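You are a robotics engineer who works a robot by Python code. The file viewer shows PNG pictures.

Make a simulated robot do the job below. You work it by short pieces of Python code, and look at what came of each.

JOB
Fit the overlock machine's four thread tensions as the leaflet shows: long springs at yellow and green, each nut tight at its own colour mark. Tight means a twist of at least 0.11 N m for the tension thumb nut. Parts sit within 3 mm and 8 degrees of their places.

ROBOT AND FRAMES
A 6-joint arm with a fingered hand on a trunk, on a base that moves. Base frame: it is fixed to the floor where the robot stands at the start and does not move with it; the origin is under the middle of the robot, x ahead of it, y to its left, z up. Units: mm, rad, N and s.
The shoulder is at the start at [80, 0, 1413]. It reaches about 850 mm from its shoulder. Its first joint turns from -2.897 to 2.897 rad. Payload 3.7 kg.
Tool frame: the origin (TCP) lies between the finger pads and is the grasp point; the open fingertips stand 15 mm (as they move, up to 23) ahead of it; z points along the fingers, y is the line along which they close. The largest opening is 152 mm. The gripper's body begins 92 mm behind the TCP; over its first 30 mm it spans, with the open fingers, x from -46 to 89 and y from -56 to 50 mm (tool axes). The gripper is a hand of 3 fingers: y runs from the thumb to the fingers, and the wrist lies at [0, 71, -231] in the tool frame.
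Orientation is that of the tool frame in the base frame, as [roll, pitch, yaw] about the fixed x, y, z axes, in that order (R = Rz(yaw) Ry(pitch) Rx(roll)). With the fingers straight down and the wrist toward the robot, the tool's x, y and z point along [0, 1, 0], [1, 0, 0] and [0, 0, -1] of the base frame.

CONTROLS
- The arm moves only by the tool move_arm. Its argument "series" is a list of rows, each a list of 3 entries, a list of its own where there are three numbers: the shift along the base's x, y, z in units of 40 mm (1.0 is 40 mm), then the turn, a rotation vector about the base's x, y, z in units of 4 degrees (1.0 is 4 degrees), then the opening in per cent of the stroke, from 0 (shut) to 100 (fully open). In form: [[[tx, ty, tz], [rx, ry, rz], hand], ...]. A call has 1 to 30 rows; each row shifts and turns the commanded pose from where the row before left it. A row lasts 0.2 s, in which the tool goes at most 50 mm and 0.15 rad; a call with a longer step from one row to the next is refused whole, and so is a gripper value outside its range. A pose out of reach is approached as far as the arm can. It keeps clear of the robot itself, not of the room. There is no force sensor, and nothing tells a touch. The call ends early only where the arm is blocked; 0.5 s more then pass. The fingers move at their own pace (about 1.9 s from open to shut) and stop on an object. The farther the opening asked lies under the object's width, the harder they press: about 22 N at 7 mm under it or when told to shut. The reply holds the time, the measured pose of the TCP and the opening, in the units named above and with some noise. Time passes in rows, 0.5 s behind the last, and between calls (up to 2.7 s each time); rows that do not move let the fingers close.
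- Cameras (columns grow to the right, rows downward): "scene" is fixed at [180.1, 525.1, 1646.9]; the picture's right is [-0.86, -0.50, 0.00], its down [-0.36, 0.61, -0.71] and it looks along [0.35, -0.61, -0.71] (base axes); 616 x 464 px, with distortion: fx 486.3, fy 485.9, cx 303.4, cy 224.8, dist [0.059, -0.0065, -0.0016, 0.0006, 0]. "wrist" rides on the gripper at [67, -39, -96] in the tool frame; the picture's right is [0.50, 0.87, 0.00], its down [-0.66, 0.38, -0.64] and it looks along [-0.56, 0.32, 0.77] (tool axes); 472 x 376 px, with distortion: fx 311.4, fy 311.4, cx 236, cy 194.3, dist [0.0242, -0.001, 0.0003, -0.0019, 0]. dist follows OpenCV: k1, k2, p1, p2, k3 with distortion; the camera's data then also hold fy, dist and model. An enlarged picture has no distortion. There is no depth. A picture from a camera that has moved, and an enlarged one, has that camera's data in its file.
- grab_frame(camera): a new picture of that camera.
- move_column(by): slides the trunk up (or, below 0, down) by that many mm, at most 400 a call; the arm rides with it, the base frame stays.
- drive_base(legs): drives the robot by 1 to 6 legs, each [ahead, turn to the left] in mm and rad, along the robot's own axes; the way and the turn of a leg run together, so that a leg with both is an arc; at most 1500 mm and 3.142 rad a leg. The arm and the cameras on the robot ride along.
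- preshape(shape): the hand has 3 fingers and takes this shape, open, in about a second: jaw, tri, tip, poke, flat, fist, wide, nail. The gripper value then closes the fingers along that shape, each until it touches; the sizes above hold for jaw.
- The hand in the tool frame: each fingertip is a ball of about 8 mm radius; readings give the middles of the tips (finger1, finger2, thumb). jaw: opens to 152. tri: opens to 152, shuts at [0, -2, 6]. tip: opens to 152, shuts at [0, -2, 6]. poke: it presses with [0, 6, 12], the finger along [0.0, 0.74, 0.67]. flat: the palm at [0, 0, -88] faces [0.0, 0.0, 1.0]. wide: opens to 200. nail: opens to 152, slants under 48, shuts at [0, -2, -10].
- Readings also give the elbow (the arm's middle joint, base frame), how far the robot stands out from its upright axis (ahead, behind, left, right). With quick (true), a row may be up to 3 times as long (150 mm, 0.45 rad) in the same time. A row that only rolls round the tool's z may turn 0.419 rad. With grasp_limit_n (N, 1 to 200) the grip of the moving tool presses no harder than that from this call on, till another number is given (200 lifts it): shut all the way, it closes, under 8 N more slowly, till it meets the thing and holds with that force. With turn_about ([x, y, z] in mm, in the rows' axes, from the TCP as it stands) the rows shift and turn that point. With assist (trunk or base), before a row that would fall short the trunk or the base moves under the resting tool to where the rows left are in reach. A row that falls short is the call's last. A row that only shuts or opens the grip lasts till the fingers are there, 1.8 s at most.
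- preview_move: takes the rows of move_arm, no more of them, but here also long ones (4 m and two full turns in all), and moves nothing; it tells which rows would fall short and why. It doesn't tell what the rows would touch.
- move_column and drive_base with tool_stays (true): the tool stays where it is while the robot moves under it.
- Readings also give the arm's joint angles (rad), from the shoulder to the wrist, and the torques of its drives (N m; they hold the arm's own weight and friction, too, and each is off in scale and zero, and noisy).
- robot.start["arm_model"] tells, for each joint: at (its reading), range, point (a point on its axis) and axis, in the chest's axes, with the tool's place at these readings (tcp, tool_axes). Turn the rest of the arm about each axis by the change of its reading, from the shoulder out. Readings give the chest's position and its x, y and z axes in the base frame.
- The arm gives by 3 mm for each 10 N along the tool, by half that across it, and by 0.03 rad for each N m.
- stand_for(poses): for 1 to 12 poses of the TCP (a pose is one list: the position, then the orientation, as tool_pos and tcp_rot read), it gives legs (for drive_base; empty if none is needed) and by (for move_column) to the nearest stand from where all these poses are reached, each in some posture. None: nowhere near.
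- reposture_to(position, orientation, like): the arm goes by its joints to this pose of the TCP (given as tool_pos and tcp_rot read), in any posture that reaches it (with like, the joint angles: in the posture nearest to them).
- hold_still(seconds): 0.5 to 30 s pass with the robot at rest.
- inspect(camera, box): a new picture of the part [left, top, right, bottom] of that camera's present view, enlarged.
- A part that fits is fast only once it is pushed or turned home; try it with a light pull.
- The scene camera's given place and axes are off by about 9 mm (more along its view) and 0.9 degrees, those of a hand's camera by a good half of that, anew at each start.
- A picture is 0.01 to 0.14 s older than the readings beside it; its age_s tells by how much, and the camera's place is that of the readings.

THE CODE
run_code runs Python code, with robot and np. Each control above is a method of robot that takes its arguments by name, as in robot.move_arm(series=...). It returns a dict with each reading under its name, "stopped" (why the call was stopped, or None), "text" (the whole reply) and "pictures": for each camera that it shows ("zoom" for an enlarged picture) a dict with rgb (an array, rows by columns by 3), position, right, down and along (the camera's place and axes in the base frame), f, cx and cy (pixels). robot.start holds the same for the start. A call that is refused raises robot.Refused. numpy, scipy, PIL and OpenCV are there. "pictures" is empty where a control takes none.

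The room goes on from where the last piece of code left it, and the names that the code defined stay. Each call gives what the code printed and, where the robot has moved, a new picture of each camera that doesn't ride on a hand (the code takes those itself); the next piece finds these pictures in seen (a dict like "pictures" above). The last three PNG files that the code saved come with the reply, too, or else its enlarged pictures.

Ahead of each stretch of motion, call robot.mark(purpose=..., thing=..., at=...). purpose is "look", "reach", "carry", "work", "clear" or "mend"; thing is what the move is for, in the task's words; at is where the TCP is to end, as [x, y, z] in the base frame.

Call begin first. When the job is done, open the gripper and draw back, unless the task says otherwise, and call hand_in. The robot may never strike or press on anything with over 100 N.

Request:
begin()

```text
The code runs in /workdir/runs/start0.
time_s: 0.0
tool_pos: [419.6, -344.1, 922.5]
tcp_rot: [3.142, 0.0, 1.572]
gripper_width: 151.8
shape: jaw
fingertips: [[73.0, 42.1, 6.3], [-72.7, 42.4, 6.2], [-0.7, -83.4, 6.1]]
joint angles: [0.696, 0.84, 0.0, 0.646, -0.473, -2.011, -0.784]
joint torques: [0.58, 16.59, 1.51, 4.81, -0.31, -0.51, 0.08]
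elbow: [297.0, -180.2, 1210.6]
trunk travel left (down, up): [-773.0, 67.0]
robot x, y, heading: [1.9, 0.4, -0.001]
stands out: [553.0, 268.0, 304.0, 429.0]
chest position: [-0.2, -1.8, 1412.5]
chest axes: [[1.0, 0.0, 0.0], [0.0, 1.0, 0.0001], [0.0, -0.0001, 1.0]]
at 0 s; pictures: scene
```

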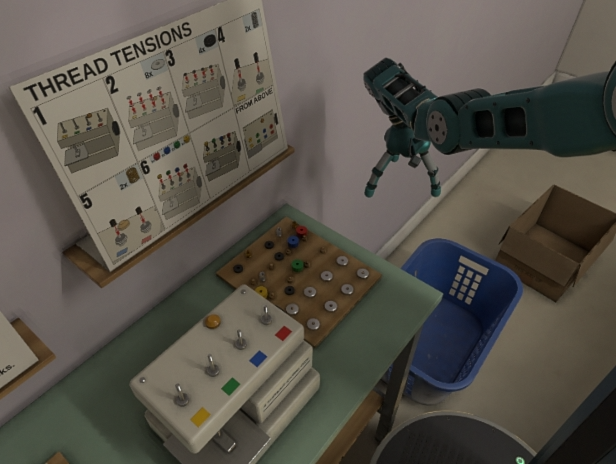

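```python
import json
from PIL import Image
print(robot.start.keys())
print(robot.start['text'])
print(robot.start['arm_model'])
def sv(p,name):
    Image.fromarray(p['rgb']).save(name)
for i,b in enumerate([[10,0,160,170],[130,0,290,160],[60,140,220,280]]):
    r=robot.inspect(camera='scene',box=b)
    p=r['pictures']['zoom']; sv(p,f'z{i}.png'); print(p['rgb'].shape,{k:v for k,v in p.items() if k!='rgb'})
```

```text
dict_keys(['stopped', 'text', 'time_s', 'tool_pos', 'tcp_rot', 'gripper_width', 'shape', 'fingertips', 'joint angles', 'joint torques', 'elbow', 'trunk travel left (down, up)', 'robot x, y, heading', 'stands out', 'chest position', 'chest axes', 'pictures', 'arm_model'])
time_s: 0.0
tool_pos: [419.6, -344.1, 922.5]
tcp_rot: [3.142, 0.0, 1.572]
gripper_width: 151.8
shape: jaw
fingertips: [[73.0, 42.1, 6.3], [-72.7, 42.4, 6.2], [-0.7, -83.4, 6.1]]
joint angles: [0.696, 0.84, 0.0, 0.646, -0.473, -2.011, -0.784]
joint torques: [0.58, 16.59, 1.51, 4.81, -0.31, -0.51, 0.08]
elbow: [297.0, -180.2, 1210.6]
trunk travel left (down, up): [-773.0, 67.0]
robot x, y, heading: [1.9, 0.4, -0.001]
stands out: [553.0, 268.0, 304.0, 429.0]
chest position: [-0.2, -1.8, 1412.5]
chest axes: [[1.0, 0.0, 0.0], [0.0, 1.0, 0.0001], [0.0, -0.0001, 1.0]]
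{'at': [0.69691, 0.83968, 0.0, 0.6449, -0.47333, -2.0101, -0.78453], 'range': [[-2.86234, 2.86234], [-1.15192, 2.16421], [0.0, 0.0], [0.03491, 2.56563], [-2.86234, 2.86234], [-2.00713, 0.95993], [-3.00197, 3.00197]], 'point': [[80.0, 0.2, 98.3], [80.0, 0.2, 0.1], [138.4, -48.8, -68.3], [292.8, -178.0, -201.7], [354.4, -229.6, -243.8], [490.4, -343.4, -259.1], [445.4, -343.4, -312.7]], 'axis': [[0.0, -0.0001, -1.0], [-0.6418, -0.7669, 0.0001], [0.0, 0.0, 0.0], [-0.6418, -0.7669, 0.0001], [0.764, -0.6394, -0.0858], [-0.5412, -0.7076, 0.4542], [-0.6428, -0.0002, -0.7661]], 'slides': [False, False, False, False, False, False, False], 'tcp': [419.7, -343.4, -489.6], 'tool_axes': [[0.0, 1.0, -0.0002], [1.0, 0.0, 0.0], [0.0, -0.0002, -1.0]]}
(462, 616, 3) {'position': array([ 180.1,  525.1, 1646.9]), 'right': array([-0.8642, -0.5031,  0.    ]), 'down': array([-0.3565,  0.6124, -0.7056]), 'along': array([ 0.355 , -0.6098, -0.7086]), 'f': 1341.8, 'cx': 876.8, 'cy': 609.4, 'age_s': 0.102}
(462, 616, 3) {'position': array([ 180.1,  525.1, 1646.9]), 'right': array([-0.8642, -0.5031,  0.    ]), 'down': array([-0.3565,  0.6124, -0.7056]), 'along': array([ 0.355 , -0.6098, -0.7086]), 'f': 1425.7, 'cx': 579.6, 'cy': 650.2, 'age_s': 0.102}
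(462, 616, 3) {'position': array([ 180.1,  525.1, 1646.9]), 'right': array([-0.8642, -0.5031,  0.    ]), 'down': array([-0.3565,  0.6124, -0.7056]), 'along': array([ 0.355 , -0.6098, -0.7086]), 'f': 1608.1, 'cx': 842.6, 'cy': 279.3, 'age_s': 0.102}
at 0 s; pictures: z0.png, z1.png, z2.png
```

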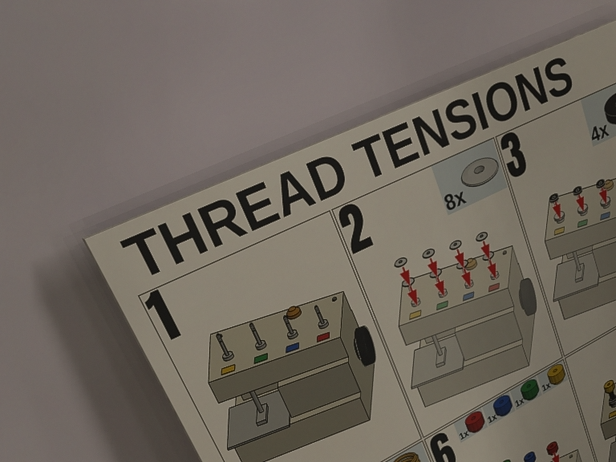

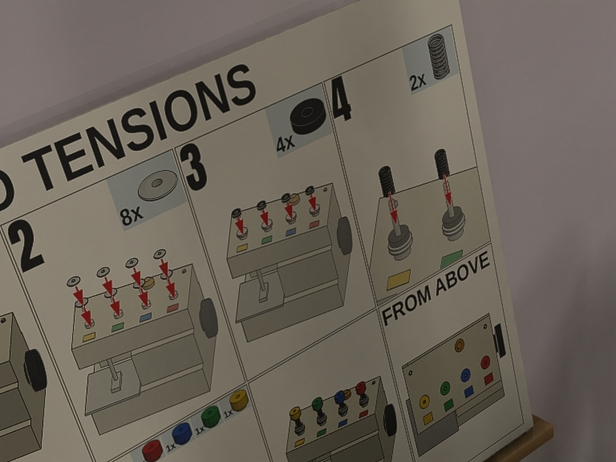

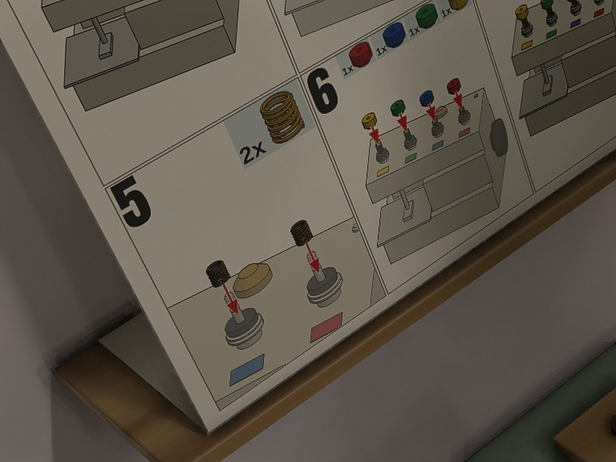

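```python
def zoom(box,name,cam='scene',scale=1.5):
    r=robot.inspect(camera=cam,box=box)
    p=r['pictures']['zoom']
    im=Image.fromarray(p['rgb'])
    if scale!=1: im=im.resize((int(im.width*scale),int(im.height*scale)),Image.LANCZOS)
    im.save(name)
    return p
Z={}
Z['b']=zoom([210,210,390,345],'z0.png')
Z['m']=zoom([130,280,330,440],'z1.png')
Z['l']=zoom([0,300,120,420],'z2.png')
```

```text
at 0 s; pictures: z0.png, z1.png, z2.png
```

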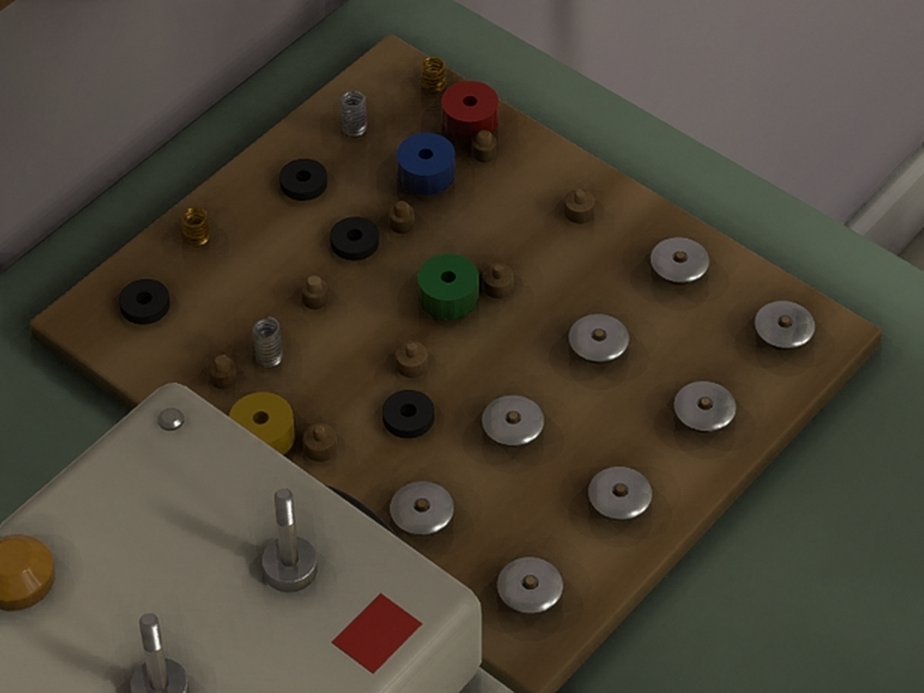

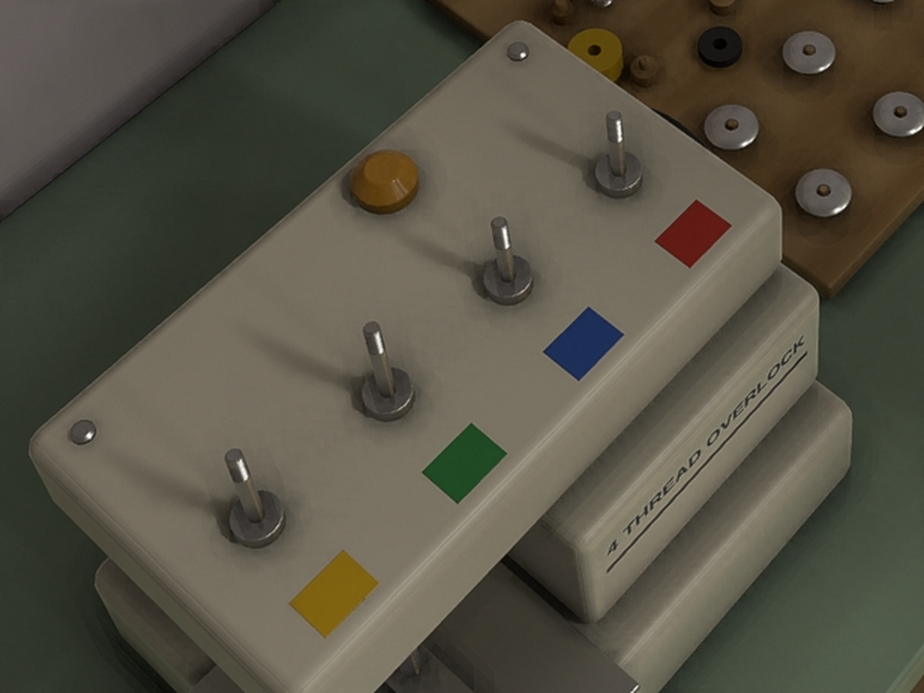

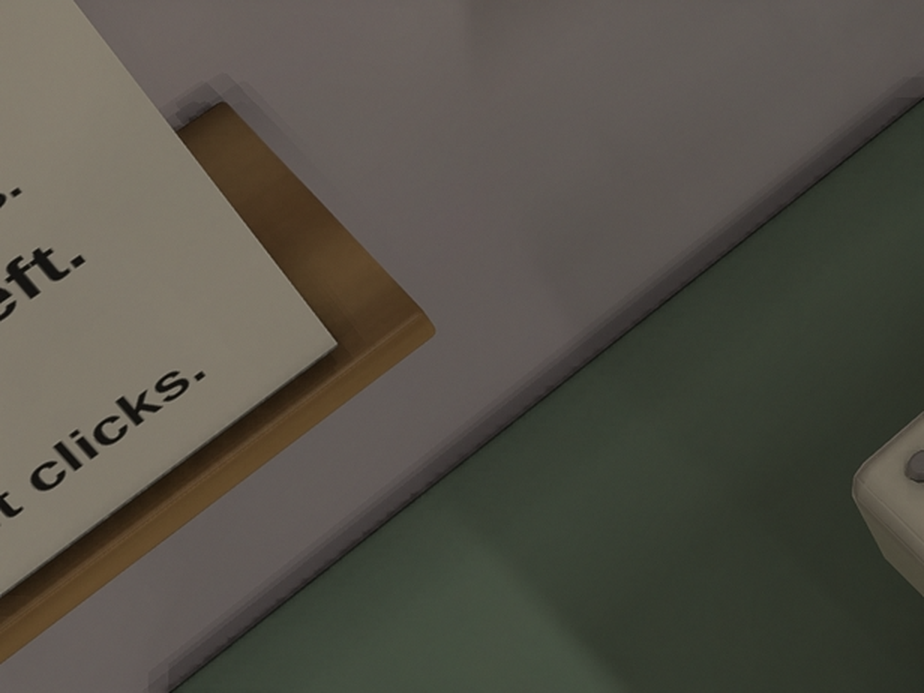

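```python
zoom([100,50,185,150],'z0.png')
zoom([165,25,275,115],'z1.png')
zoom([140,95,285,225],'z2.png')
```

```text
at 0 s; pictures: z0.png, z1.png, z2.png
```

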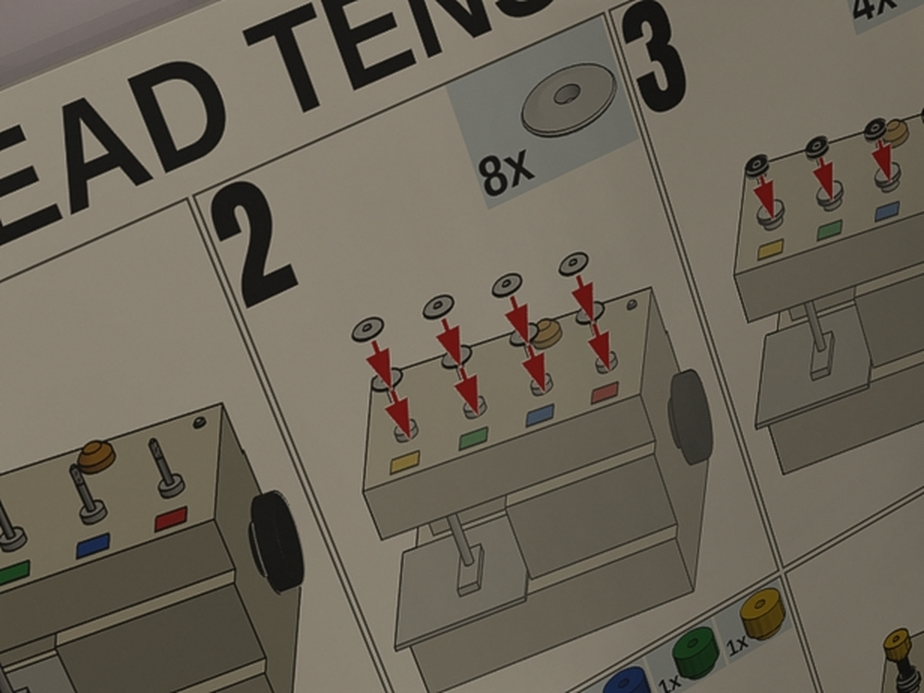

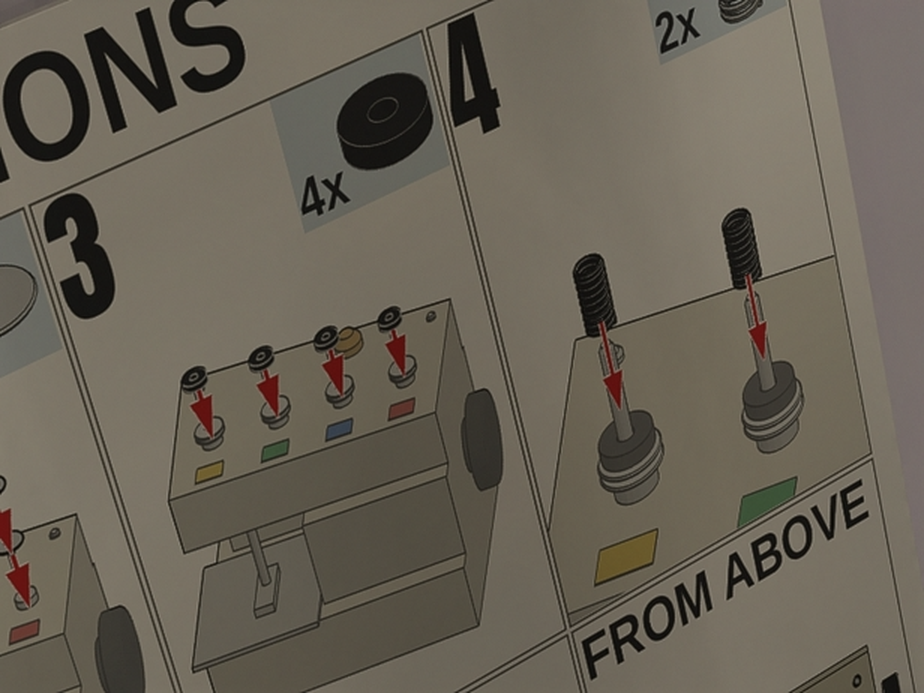

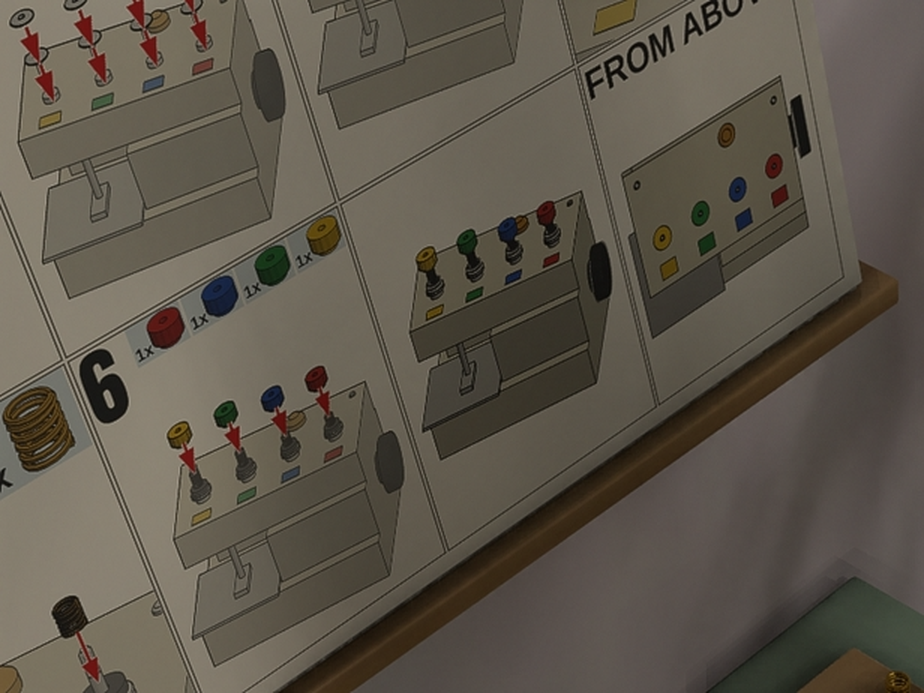

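```python
r=robot.grab_frame(camera='wrist'); p=r['pictures']['wrist']; W0=p
Image.fromarray(p['rgb']).resize((944,752),Image.LANCZOS).save('z0.png'); print({k:v for k,v in p.items() if k!='rgb'})
zoom([285,255,385,335],'z1.png')
zoom([225,215,325,295],'z2.png')
```

```text
{'position': array([ 381.1, -278.1, 1018.7]), 'right': array([0.8657, 0.5005, 0.0013]), 'down': array([ 0.3821, -0.6628,  0.644 ]), 'along': array([ 0.3231, -0.5569, -0.7651]), 'f': 311.4, 'cx': 236.0, 'cy': 194.3, 'fy': 311.4, 'dist': array([ 0.0242, -0.001 ,  0.0003, -0.0019,  0.    ]), 'model': 'radial', 'age_s': 0.092}
at 0 s; pictures: z0.png, z1.png, z2.png
```

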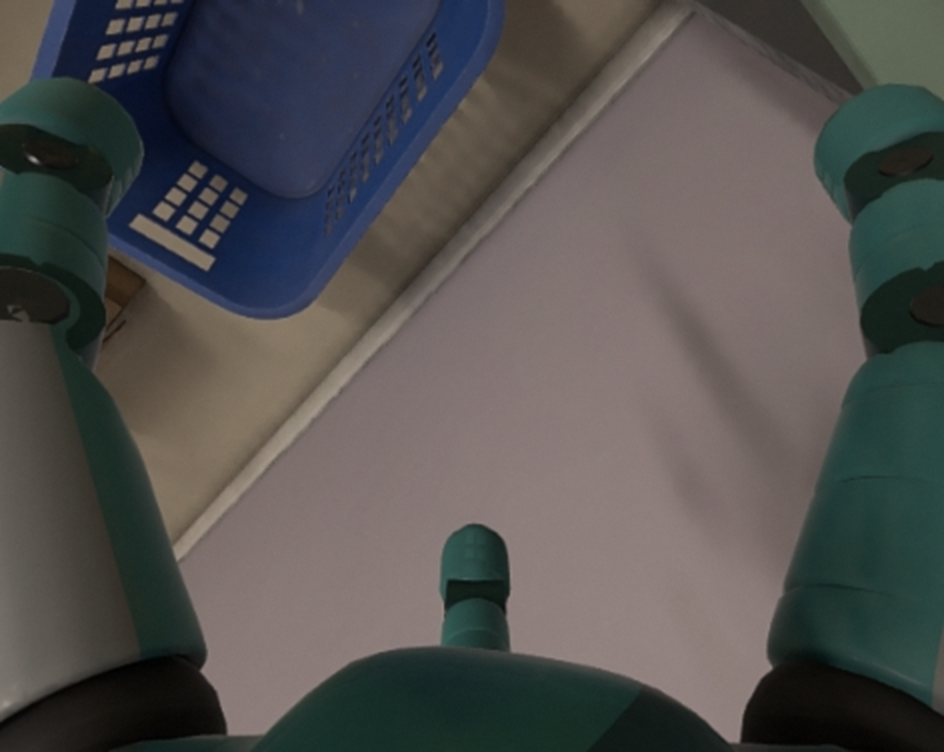

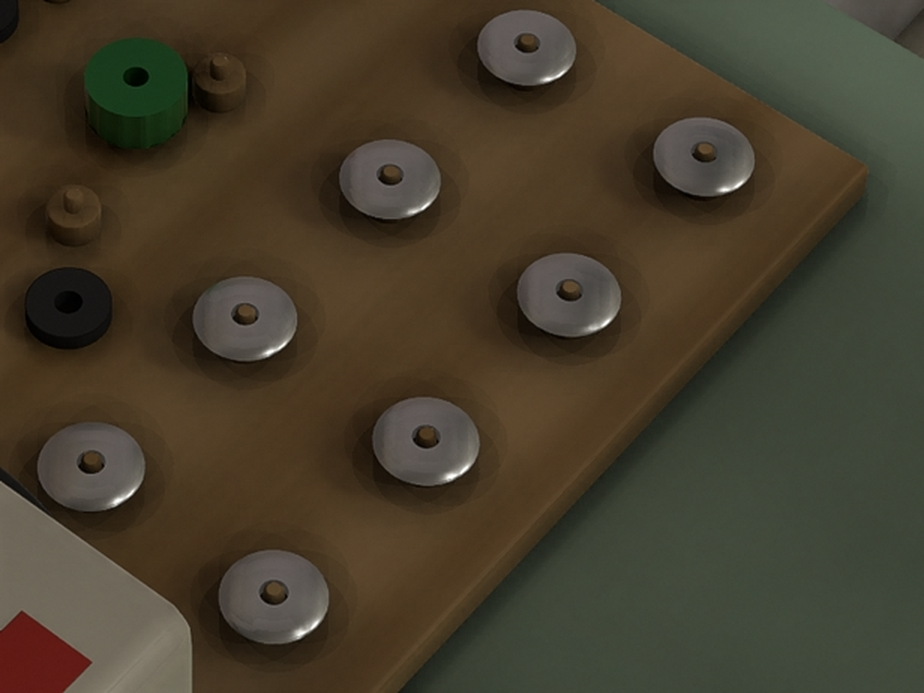

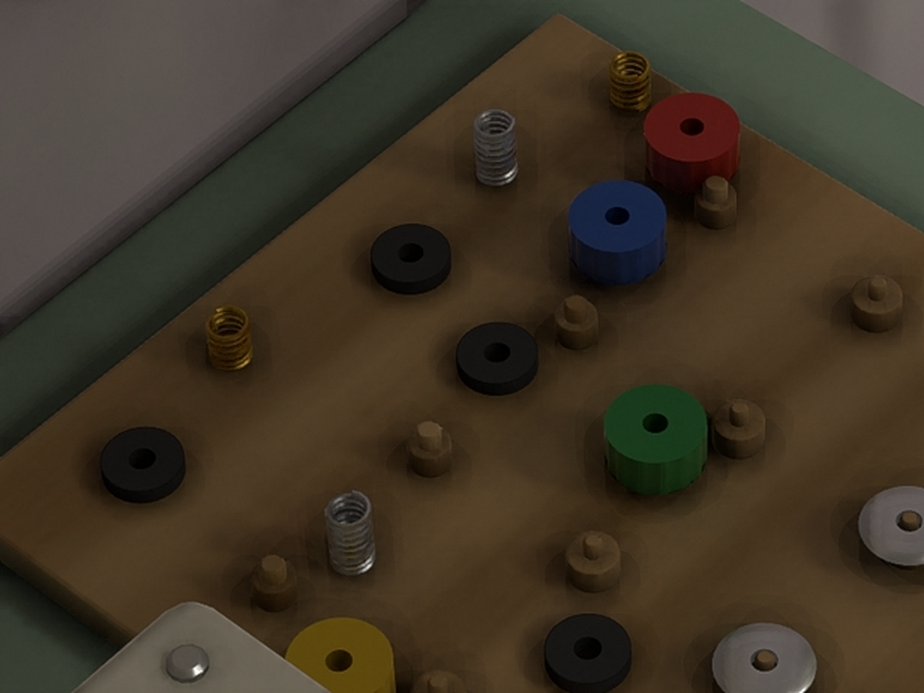

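```python
import cv2
from scipy.spatial.transform import Rotation as Rot
np.set_printoptions(precision=2,suppress=True,linewidth=150)
def ray(p,u,v):
    fy=p.get('fy',p['f'])
    if 'dist' in p and p['dist'] is not None:
        K=np.array([[p['f'],0,p['cx']],[0,fy,p['cy']],[0,0,1.]])
        x,y=cv2.undistortPoints(np.array([[[u,v]]],float),K,np.array(p['dist'],float))[0,0]
    else: x,y=(u-p['cx'])/p['f'],(v-p['cy'])/fy
    d=np.array(p['right'])*x+np.array(p['down'])*y+np.array(p['along'])
    return np.array(p['position'],float),d/np.linalg.norm(d)
def onz(p,u,v,z):
    o,d=ray(p,u,v); return o+d*(z-o[2])/d[2]
def onx(p,u,v,x):
    o,d=ray(p,u,v); return o+d*(x-o[0])/d[0]
S0=robot.start['pictures']['scene']
print('wall',onz(W0,350,15,0),onz(W0,95,282,0), onz(S0,470,178,0),onz(S0,392,255,0))
for z in [700,750,800,850]:
    print(z,'table corners',onz(S0,286,204,z),onz(S0,442,295,z),'board',onz(S0,287,217,z),onz(S0,381,275,z),onz(S0,217,273,z))
# table corner in the wrist
o1,d1=ray(S0,286,204); 
for z in [700,750,800,850]: print(onz(W0,432,45,z),onz(W0,402,0,z))
for z in [900,950,1000]:
    print(z,[onz(S0,*q,z) for q in [(181,401),(213,371),(240,342),(266,319),(243,285),(130,380)]])
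```

```text
wall [ 758.86 -275.08    0.  ] [  453.36 -1958.31    -0.  ] [  424.92 -1629.85     0.  ] [ 564.86 -926.63    0.  ]
700 table corners [ 740.04 -337.5   700.  ] [ 248.94 -251.37  700.  ] board [ 709.53 -293.32  700.  ] [ 398.96 -234.38  700.  ] [755.35 -34.27 700.  ]
750 table corners [ 710.47 -291.95  750.  ] [ 245.31 -210.37  750.  ] board [ 681.58 -250.1   750.  ] [ 387.41 -194.28  750.  ] [724.98  -4.74 750.  ]
800 table corners [ 680.91 -246.4   800.  ] [ 241.67 -169.37  800.  ] board [ 653.62 -206.88  800.  ] [ 375.85 -154.17  800.  ] [694.6  24.8 800. ]
850 table corners [ 651.34 -200.85  850.  ] [ 238.04 -128.37  850.  ] board [ 625.67 -163.67  850.  ] [ 364.29 -114.07  850.  ] [664.22  54.34 850.  ]
[ 584.17 -257.48  700.  ] [ 530.49 -246.43  700.  ]
[ 552.31 -260.71  750.  ] [ 507.05 -251.39  750.  ]
[ 520.45 -263.95  800.  ] [ 483.61 -256.36  800.  ]
[ 488.59 -267.18  850.  ] [ 460.18 -261.33  850.  ]
900 [array([523.48, 320.05, 900.  ]), array([511.46, 254.27, 900.  ]), array([504.6 , 187.38, 900.  ]), array([491.48, 125.12, 900.  ]), array([572.43,  82.58, 900.  ]), array([618.67, 333.68, 900.  ])]
950 [array([500.5 , 333.77, 950.  ]), array([489.28, 272.4 , 950.  ]), array([482.88, 209.98, 950.  ]), array([470.63, 151.9 , 950.  ]), array([546.16, 112.21, 950.  ]), array([589.31, 346.49, 950.  ])]
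1000 [array([ 477.51,  347.5 , 1000.  ]), array([ 467.1 ,  290.53, 1000.  ]), array([ 461.15,  232.59, 1000.  ]), array([ 449.79,  178.67, 1000.  ]), array([ 519.9 ,  141.83, 1000.  ]), array([ 559.95,  359.31, 1000.  ])]
at 0 s; pictures: none, as the robot has not moved
```

```python
def zoomc(box,name,cam='scene',crop=None,scale=2,gain=1.5):
    r=robot.inspect(camera=cam,box=box)
    p=r['pictures']['zoom']
    a=np.clip(p['rgb'].astype(float)*gain,0,255).astype(np.uint8)
    im=Image.fromarray(a)
    if crop: im=im.crop(crop)
    im=im.resize((int(im.width*scale),int(im.height*scale)),Image.LANCZOS)
    im.save(name); return p
zoomc([100,200,165,255],'z0.png')
zoomc([120,80,180,125],'z1.png')
zoomc([350,50,490,205],'z2.png')
a=np.radians(-10.3); U=np.array([np.cos(a),np.sin(a),0]); V=np.array([-np.sin(a),np.cos(a),0])
def onu(p,u,v,uu):
    o,d=ray(p,u,v); return o+d*(uu-o@U)/(d@U)
print('shelf back left',onu(S0,64,253,810),'note shelf',onu(S0,17,318,810))
z=onu(S0,64,253,810)[2]
for q in [(103,283),(295,150),(54,358),(41,361)]:
    P=onz(S0,*q,z); print(P,P@U,P@V)
```

```text
shelf back left [864.32 225.93 967.43] note shelf [885.54 342.68 892.47]
[750.62 240.84 967.43] 695.4620509943537 371.1667998504889
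[ 660.85 -261.89  967.43] 697.0298898070088 -139.508463897131
[705.03 381.01 967.43] 625.546743684571 500.93081746172294
[717.74 393.92 967.43] 635.7420066319602 515.9062016815635
at 0 s; pictures: z0.png, z1.png, z2.png
```

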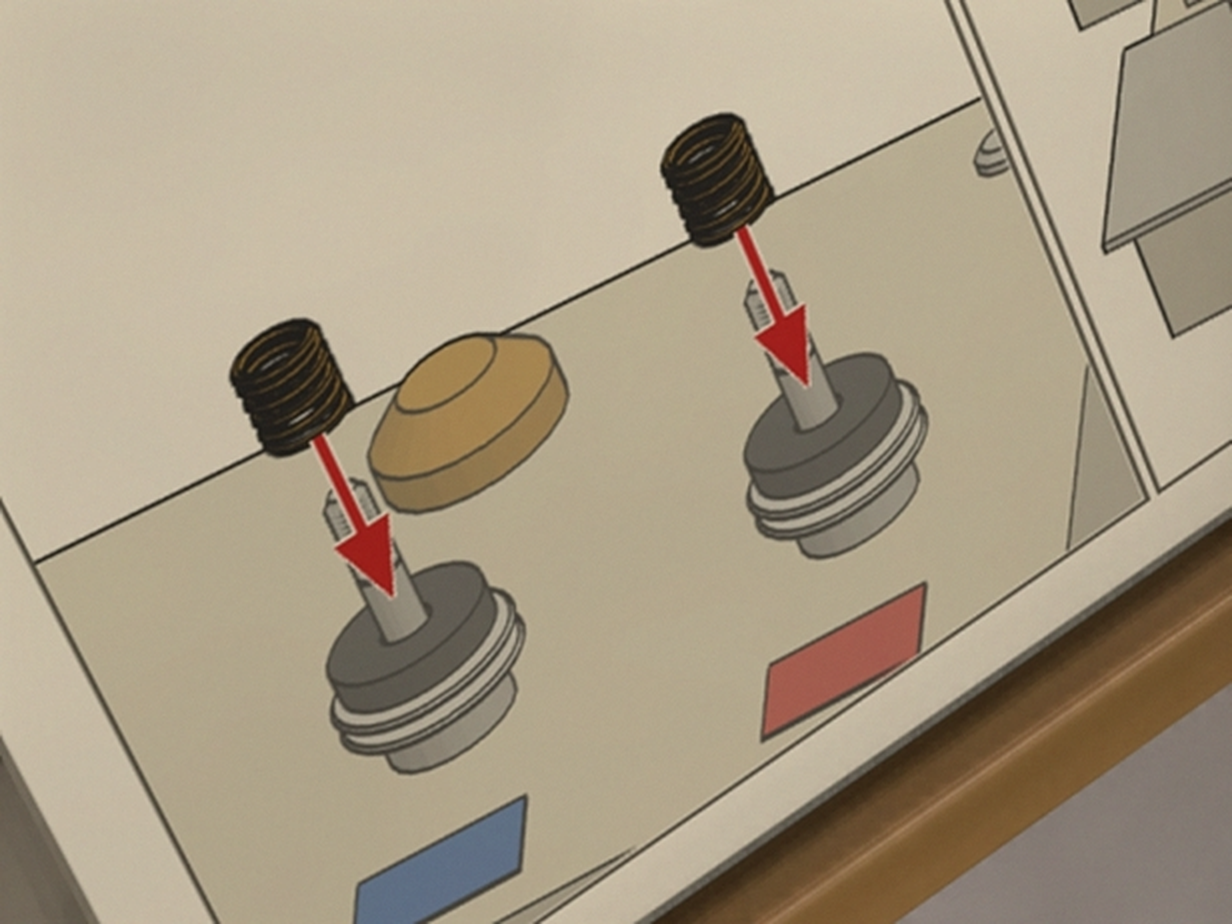

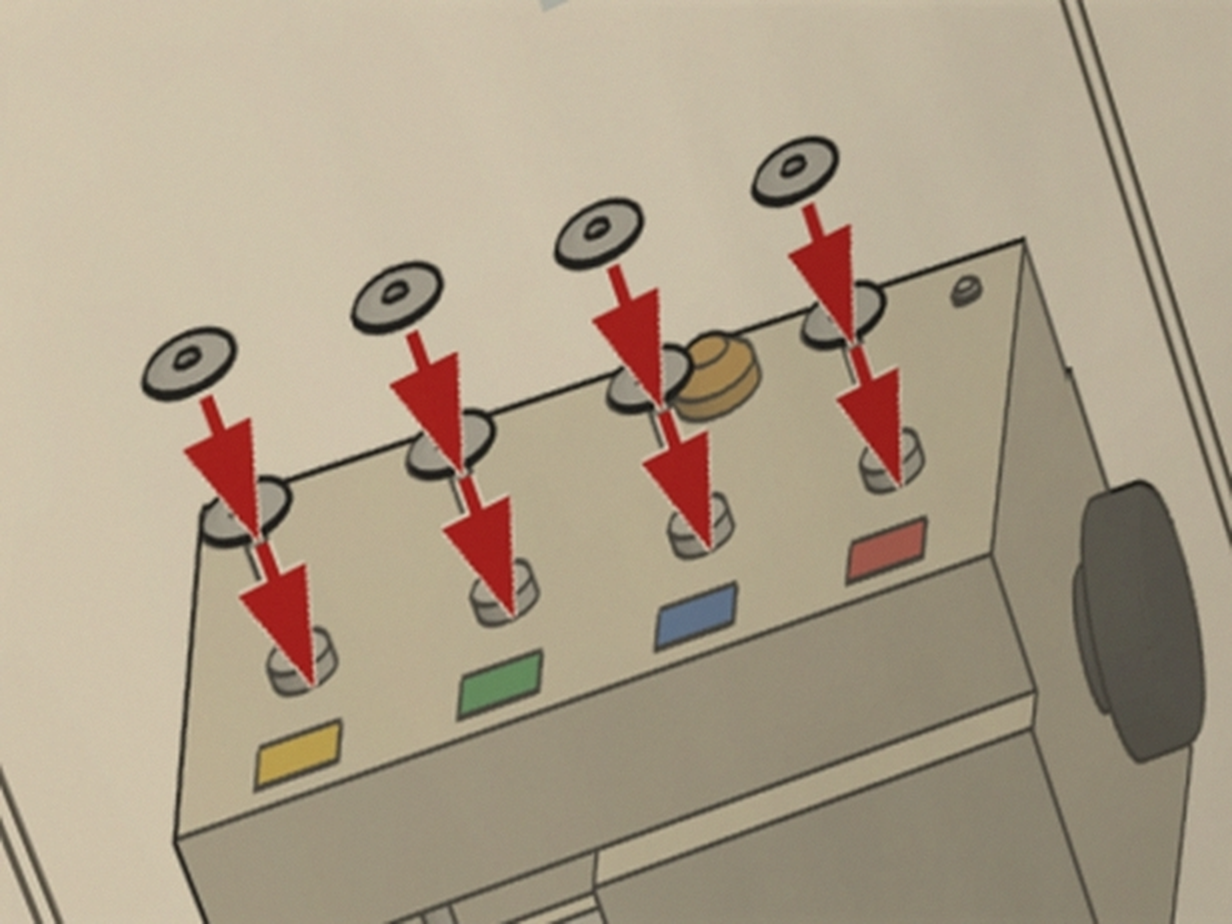

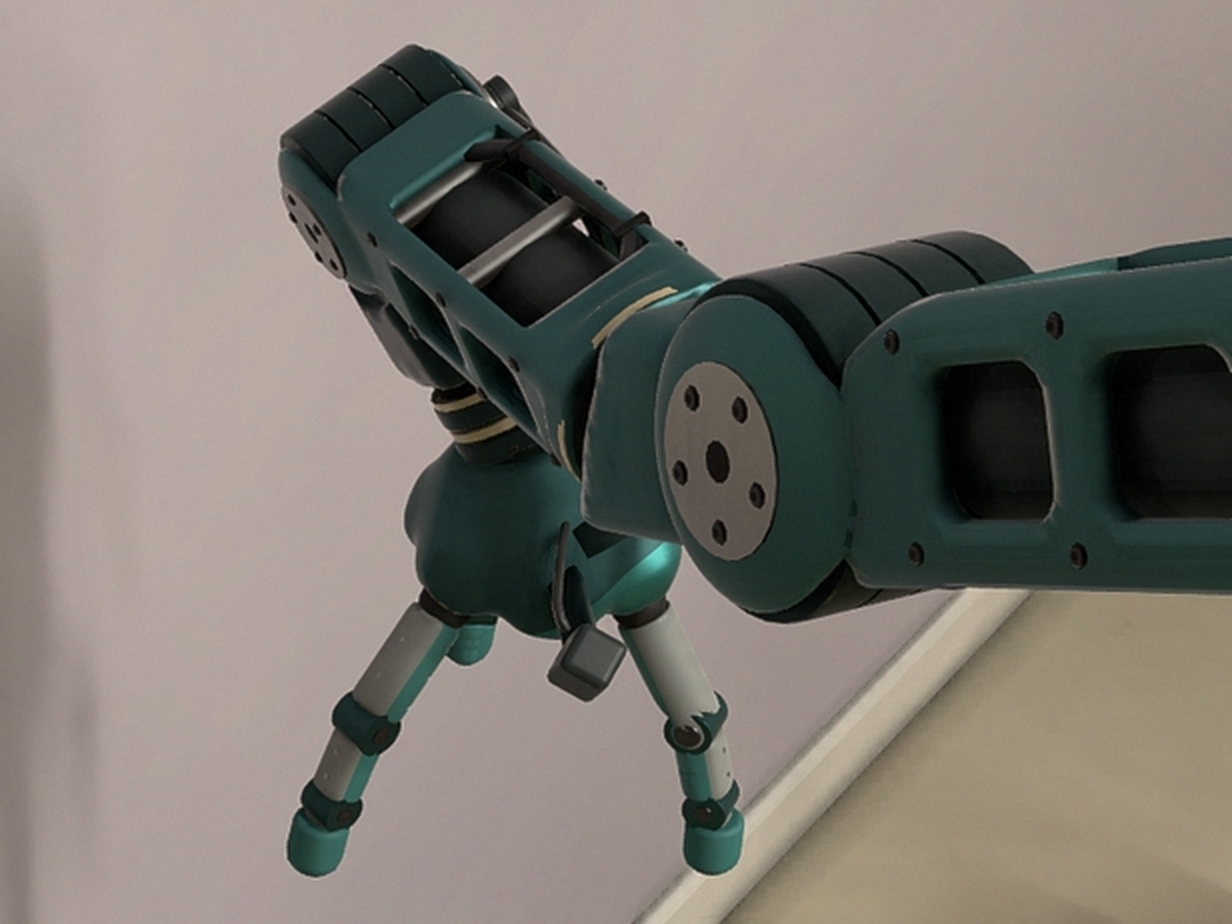

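```python
AM=robot.start['arm_model']
q0=np.array(AM['at']); PT=np.array(AM['point']); AX=np.array(AM['axis']); RNG=np.array(AM['range'])
JI=[0,1,3,4,5,6]
T0R=np.array(AM['tool_axes']).T; T0p=np.array(AM['tcp'])
def fk(q,chest=np.array([0,0,1412.5]),pts=False):
    R=np.eye(3); t=np.zeros(3); P=[];A=[]
    for i in JI:
        P.append(R@PT[i]+t+chest); a=AX[i]/np.linalg.norm(AX[i]); A.append(R@a)
        Ri=Rot.from_rotvec(a*(q[i]-q0[i])).as_matrix()
        t=R@(PT[i]-Ri@PT[i])+t; R=R@Ri
    p=R@T0p+t+chest
    if pts: return p,R@T0R,np.array(P),np.array(A)
    return p,R@T0R
def Rpsi(psi): return Rot.from_euler('xyz',[np.pi,0,np.radians(psi)]).as_matrix()
def ik(p,R,q,cz=1412.5,n=60):
    q=np.array(q,float).copy(); ch=np.array([0,0,cz])
    for k in range(n):
        pp,RR,P,A=fk(q,ch,True)
        e=np.r_[(p-pp)/300,Rot.from_matrix(R@RR.T).as_rotvec()]
        if np.linalg.norm(e)<1e-5: break
        J=np.vstack([np.cross(A,pp-P).T/300,A.T])
        dq=np.linalg.solve(J.T@J+1e-4*np.eye(6),J.T@e)
        dq*=min(1,0.3/np.abs(dq).max())
        q[JI]+=dq
    return q,np.linalg.norm(e)
def inlim(q): return np.min(np.minimum(q-RNG[:,0],RNG[:,1]-q)[JI])
for cz in [1412,1300,1200]:
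  for nm,p in [('disc',[420,-150,770]),('back',[660,-220,775]),('back2',[680,-20,770]),('red',[470,150,990]),('yel',[500,335,990])]:
    p=np.array(p,float); s=''
    qs,e=ik(p,Rpsi(90),q0,cz); res={}
    for sg in (1,-1):
        q=qs
        for k in range(0,19):
            psi=90+sg*15*k
            q,e=ik(p,Rpsi(psi),q,cz); res[psi]=(e<1e-3 and inlim(q)>0.03)
    print(cz,nm.ljust(6),''.join('#' if res[k] else '.' for k in sorted(res)))
print('            ',''.join('|' if k%90==0 else ' ' for k in sorted(res)),min(res),max(res))
```

```text
1412 disc   .....########################........
1412 back   .....................................
1412 back2  .....................................
1412 red    .........####..............####......
1412 yel    ..........#######....................
1300 disc   .....#######..........######.........
1300 back   .....................................
1300 back2  .....................................
1300 red    .........#....................#......
1300 yel    ..........#####.............####.....
1200 disc   ......####..............####.........
1200 back   .....................................
1200 back2  .....................................
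1200 red    .....................................
1200 yel    ..........###........................
             |     |     |     |     |     |     | -180 360
at 0 s; pictures: none, as the robot has not moved
```

```python
SH=PT[1]; EL=PT[3]; WR=PT[5]
L1=np.linalg.norm(EL-SH); L2=np.linalg.norm(WR-EL); Wt=T0R.T@(WR-T0p)
print(L1,L2,Wt)
def rv(a,t): return Rot.from_rotvec(a/np.linalg.norm(a)*t).as_matrix()
def pitch(v): return np.arctan2(-v[2],np.hypot(v[0],v[1]))
p1=pitch(EL-SH); p2=pitch(WR-EL); print(p1,p2,pitch(AX[4]))
az0=np.arctan2((WR-SH)[1],(WR-SH)[0]); print(az0)
def wrap(a): return (a+np.pi)%(2*np.pi)-np.pi
def aik(p,R,cz=1412.5,base=(0,0)):
    w=p+R@Wt-np.array([base[0],base[1],cz])-SH
    d=np.linalg.norm(w)
    if d>L1+L2-0.5: return []
    q=q0.copy()
    q[0]=q0[0]-(np.arctan2(w[1],w[0])-az0)
    al=np.arccos((L1**2+d*d-L2**2)/(2*L1*d)); be=np.arccos((L2**2+d*d-L1**2)/(2*L2*d))
    pw=pitch(w); a1=pw+al; a2=pw-be
    # positive q1 about AX[1]
    sg=np.sign(np.cross(AX[1],EL-SH)[2])  # + raises
    q[1]=q0[1]-sg*(a1-p1); q[3]=q0[3]-sg*((a2-a1)-(p2-p1))
    R3=rv(AX[0],q[0]-q0[0])@rv(AX[1],q[1]-q0[1])@rv(AX[3],q[3]-q0[3])
    M=R3.T@R@T0R.T
    # zero-bend reference
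    a4=AX[4]/np.linalg.norm(AX[4]); a6=AX[6]/np.linalg.norm(AX[6]); a5=AX[5]/np.linalg.norm(AX[5])
    t=M@a6; bend=np.arccos(np.clip(t@a4,-1,1)); out=[]
    for b in (-bend,bend):
        v=rv(a5,b-q0[5])@a6
        vp=v-a4*(v@a4); tp=t-a4*(t@a4)
        d4=np.arctan2(np.cross(vp,tp)@a4,vp@tp)
        M6=(rv(a4,d4)@rv(a5,b-q0[5])).T@M
        d6=Rot.from_matrix(M6).as_rotvec()@a6
        qq=q.copy(); qq[4]=wrap(q0[4]+d4); qq[5]=b; qq[6]=wrap(q0[6]+d6); out.append(qq)
    return out
for s in aik(T0p+[0,0,1412.5],T0R): print(s,fk(s)[0])
def rmap(p,cz,base=(0,0)):
    s=''
    for psi in range(-180,181,10):
        so=aik(np.array(p,float),Rpsi(psi),cz,base)
        if not so: s+=' '
        else:
            a,b=[inlim(x)>0.03 for x in so]
            s+='B' if a and b else '#' if a else '+' if b else '.'
    return s
for cz in [1478,1412,1330,1250,1170,1090]:
  for nm,p in [('disc',[420,-150,770]),('disc2',[490,0,770]),('back',[660,-220,775]),('back2',[680,-20,770]),('red',[470,150,990]),('yel',[500,335,990])]:
    print(cz,nm.ljust(6),rmap(p,cz))
  print('           ',''.join('|' if k%90==0 else ' ' for k in range(-180,181,10)))
```

```text
343.16514974571646 264.00318179900785 [  -0.05   70.7  -230.5 ]
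0.6286520619925248 0.21917211958328103 0.08591035858262136
-0.6970347031234444
[ 0.7   0.84  0.    0.64 -0.47 -2.01 -0.78] [ 419.71 -343.41  922.9 ]
[0.7  0.84 0.   0.64 2.67 2.01 2.36] [ 419.7  -343.44  922.93]
1478 disc   #BBBBB##BBBBB###                  ###
1478 disc2      BBBBB.BBBBB                      
1478 back                                        
1478 back2                                       
1478 red    ..#########.#########................
1478 yel        #########.#########              
            |        |        |        |        |
1412 disc   ####BB#.#B###########################
1412 disc2  ######BB#.#BB########             ###
1412 back                                        
1412 back2                                       
1412 red    ....#######..#######.................
1412 yel     ###########..###########            
            |        |        |        |        |
1330 disc   ######..##########..............#####
1330 disc2  #########.############...........####
1330 back                                        
1330 back2                                       
1330 red    ......####...####....................
1330 yel    ....########..########......       ..
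            |        |        |        |        |
1250 disc   ######..########..................###
1250 disc2  #########.#########.................#
1250 back        B#.#B                           
1250 back2       ####.#B##                       
1250 red    .....................................
1250 yel    ......######...#####..........   ....
            |        |        |        |        |
1170 disc   .#####..######.......................
1170 disc2  ..######...######....................
1170 back     #####.#####                        
1170 back2    ######..#######                    
1170 red    .....................................
1170 yel    .........###...###............   ....
            |        |        |        |        |
1090 disc   .....................................
1090 disc2  ......##...##........................
1090 back   ######..######                      #
1090 back2   #######..########                   
1090 red    .....................................
1090 yel    ...........................        ..
            |        |        |        |        |
at 0 s; pictures: none, as the robot has not moved
```

```python
def insp(cam,box):
    r=robot.inspect(camera=cam,box=[int(round(x)) for x in box]); p=r['pictures']['zoom']
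    p['tool_pos']=np.array(r['tool_pos']) if 'tool_pos' in r else None
    p['tcp_rot']=np.array(r['tcp_rot']) if 'tcp_rot' in r else None
    p['tips']=np.array(r['fingertips']) if 'fingertips' in r else None
    return p,r
def show(p,name,scale=2,gain=1.5,crop=None):
    a=np.clip(p['rgb'].astype(float)*gain,0,255).astype(np.uint8); im=Image.fromarray(a)
    if crop: im=im.crop(crop)
    im.resize((int(im.width*scale),int(im.height*scale)),Image.LANCZOS).save(name)
F0=[]
for i,b in enumerate([[0,20,150,140],[322,20,472,140],[187,250,287,330]]):
    p,r=insp('wrist',b); F0.append(p); show(p,f'z{i}.png'); print({k:v for k,v in p.items() if k!='rgb'},p['rgb'].shape)
print(r['text'])
L=[robot.grab_frame(camera='wrist') for k in range(8)]
for r in L: print(r.get('tool_pos'),r.get('tcp_rot'),r['pictures']['wrist']['position'],r['pictures']['wrist']['along']*1000,r['time_s'])
```

```text
{'position': array([ 381.1, -278.1, 1018.7]), 'right': array([0.87, 0.5 , 0.  ]), 'down': array([ 0.38, -0.66,  0.64]), 'along': array([ 0.32, -0.56, -0.77]), 'f': 983.8, 'cx': 736.2, 'cy': 545.2, 'age_s': 0.092, 'tool_pos': None, 'tcp_rot': None, 'tips': None} (376, 472, 3)
{'position': array([ 381.1, -278.1, 1018.7]), 'right': array([0.87, 0.5 , 0.  ]), 'down': array([ 0.38, -0.66,  0.64]), 'along': array([ 0.32, -0.56, -0.77]), 'f': 982.4, 'cx': -267.8, 'cy': 545.7, 'age_s': 0.092, 'tool_pos': None, 'tcp_rot': None, 'tips': None} (376, 472, 3)
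{'position': array([ 381.1, -278.1, 1018.7]), 'right': array([0.87, 0.5 , 0.  ]), 'down': array([ 0.38, -0.66,  0.64]), 'along': array([ 0.32, -0.56, -0.77]), 'f': 1471.7, 'cx': 230.9, 'cy': -262.3, 'age_s': 0.092, 'tool_pos': None, 'tcp_rot': None, 'tips': None} (376, 472, 3)
4.73 times; it has an f, cx and cy of its own
Traceback (most recent call last):
  File "code9", line 16, in <module>
    for r in L: print(r.get('tool_pos'),r.get('tcp_rot'),r['pictures']['wrist']['position'],r['pictures']['wrist']['along']*1000,r['time_s'])
                                                                                                                                 ~^^^^^^^^^^
KeyError: 'time_s'
at 0 s; pictures: z0.png, z1.png, z2.png
```

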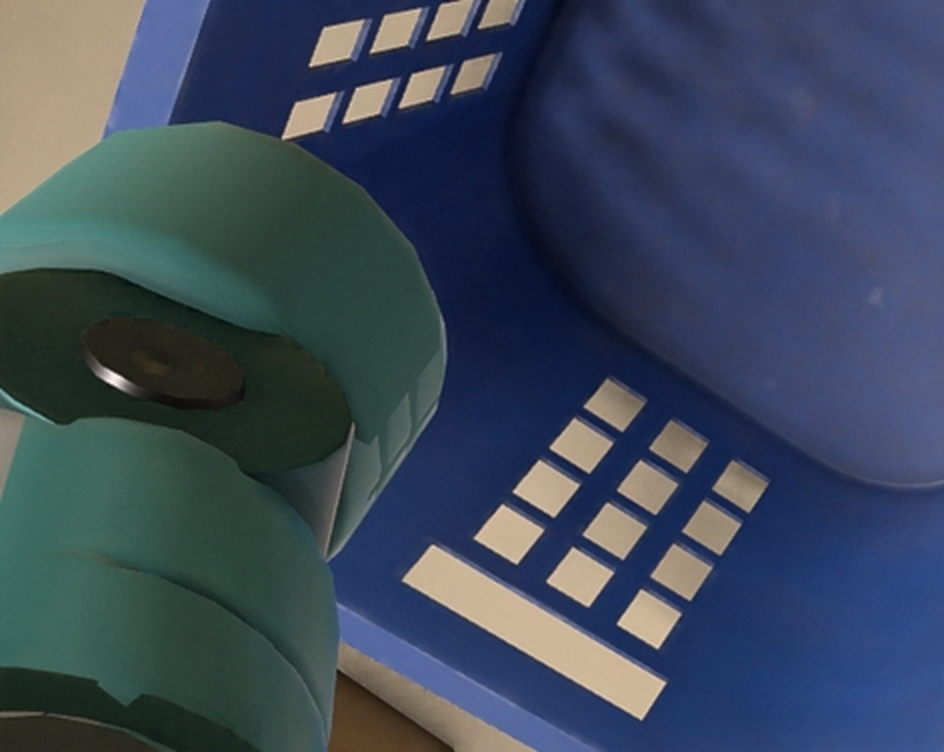

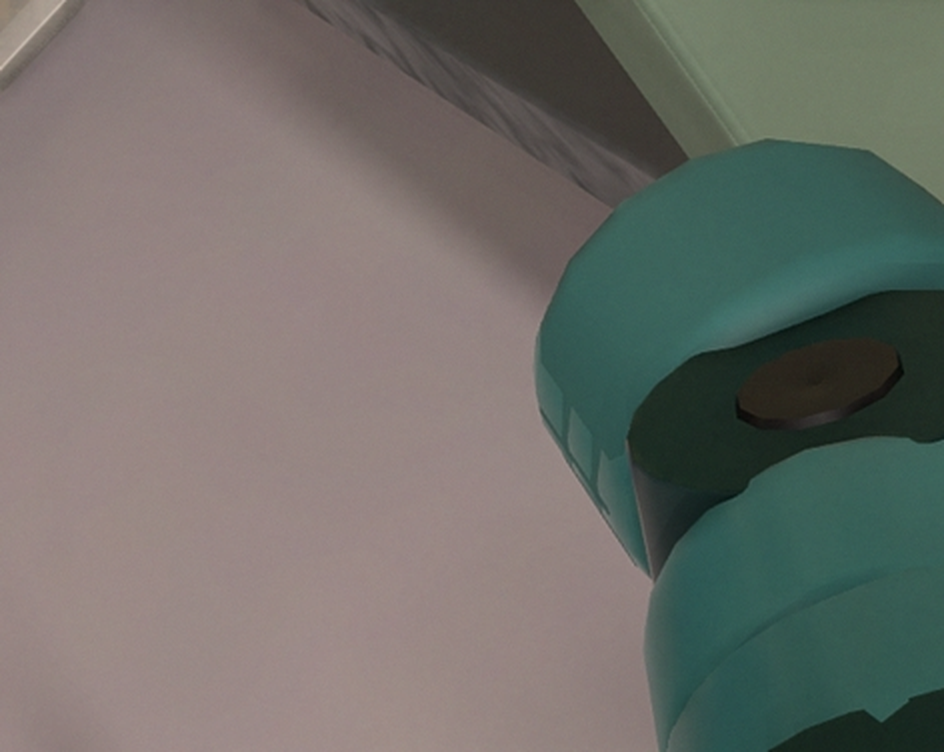

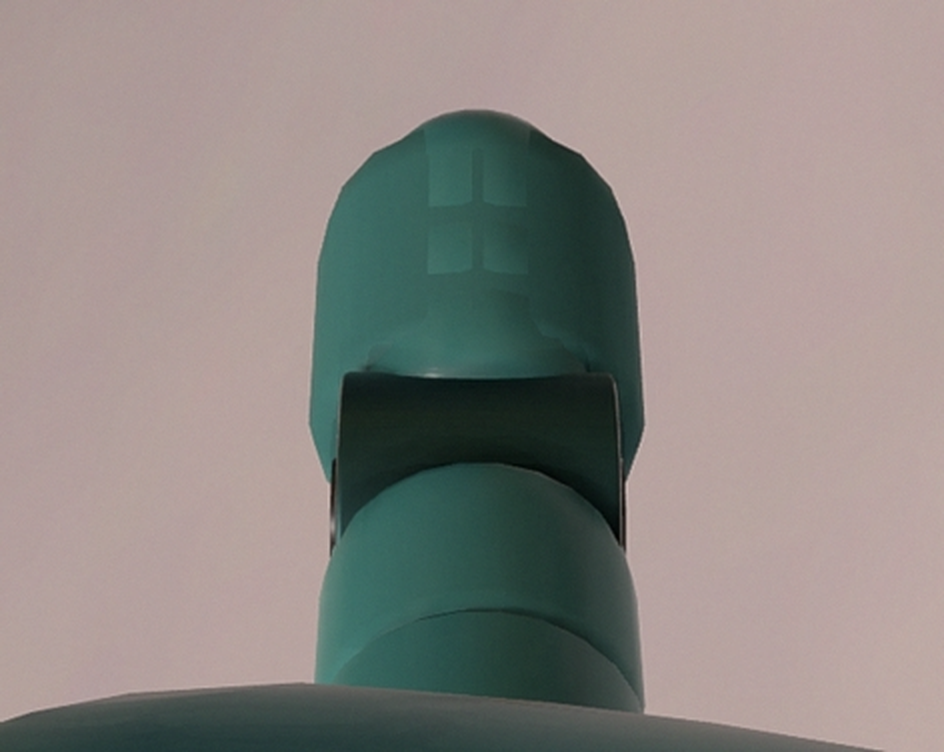

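```python
pm=Z['m']; pb=Z['b']
def zz(u,v): return ((u+.5)/1.5-.5,(v+.5)/1.5-.5)
P=onz(pm,*zz(850,470),752); print('base corner',P,P@U,P@V)
def onv(p,u,v,vv):
    o,d=ray(p,u,v); return o+d*(vv-o@V)/(d@V)
for q in [(851,410),(818,290),(781,205),(527,20)]:
    Q=onv(pm,*zz(*q),P@V); print(Q,Q@U)
parts={'d1':(785,324),'d2':(705,405),'d3':(620,492),'d4':(530,584),'d5':(680,259),'d6':(599,337),'d7':(513,420),'d8':(422,507),
'w1':(408,411),'w2':(354,236),'w3':(303,176),'w4':(144,298),'L1':(268,360),'L2':(355,129),'S1':(197,237),'S2':(433,85),
'nr':(470,101),'nb':(426,154),'ng':(448,277),'ny':(261,418)}
hz={'d':772,'w':766,'L':761,'S':761,'n':778}
E0={}
for k,q in parts.items():
    E0[k]=onz(pb,*zz(*q),hz[k[0]]); print(k,E0[k],round(E0[k]@U,1),round(E0[k]@V,1))
for q in [(580,210),(497,285),(411,363),(318,446),(484,150),(402,222),(315,297),(222,376)]:
    Q=onz(pb,*zz(*q),764); print('peg',Q,round(Q@U,1),round(Q@V,1))
```

```text
base corner [376.93 125.47 752.  ] 348.4260012743331 190.84478592181205
[377.96 125.28 805.42] 349.4679067457645
[397.26 121.78 881.25] 369.0849001397789
[416.76 118.23 923.56] 388.9000255592826
[557.51  92.65 922.96] 531.9561916329878
d1 [ 420.64 -161.09  772.  ] 442.7 -83.3
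d2 [ 431.36 -102.26  772.  ] 442.7 -23.5
d3 [441.87 -42.91 772.  ] 442.4 36.8
d4 [452.38  16.16 772.  ] 442.2 96.8
d5 [ 478.9  -171.66  772.  ] 501.9 -83.3
d6 [ 489.37 -112.43  772.  ] 501.6 -23.1
d7 [499.81 -53.   772.  ] 501.2 37.2
d8 [510.43   5.87 772.  ] 501.2 97.0
w1 [544.25 -38.05 766.  ] 542.3 59.9
w2 [ 619.12 -112.37  766.  ] 629.2 0.1
w3 [ 660.52 -132.33  766.  ] 673.5 -12.1
w4 [681.99 -32.27 766.  ] 676.8 90.2
L1 [615.54 -33.96 761.  ] 611.7 76.6
L2 [ 658.31 -175.1   761.  ] 679.0 -54.6
S1 [685.06 -78.33 761.  ] 688.0 45.4
S2 [ 640.88 -220.33  761.  ] 669.9 -102.2
nr [ 610.88 -205.69  778.  ] 637.8 -93.2
nb [ 611.16 -164.75  778.  ] 630.8 -52.8
ng [ 563.04 -104.25  778.  ] 572.6 -1.9
ny [592.19   4.77 778.  ] 581.8 110.6
peg [ 536.39 -181.45  764.  ] 560.2 -82.6
peg [ 547.27 -121.6   764.  ] 560.2 -21.8
peg [557.84 -62.84 764.  ] 560.1 37.9
peg [569.01  -3.48 764.  ] 560.5 98.3
peg [ 595.2  -192.26  764.  ] 620.0 -82.7
peg [ 605.24 -132.6   764.  ] 619.2 -22.2
peg [615.76 -73.44 764.  ] 619.0 37.8
peg [626.76 -14.23 764.  ] 619.2 98.1
at 0 s; pictures: none, as the robot has not moved
```

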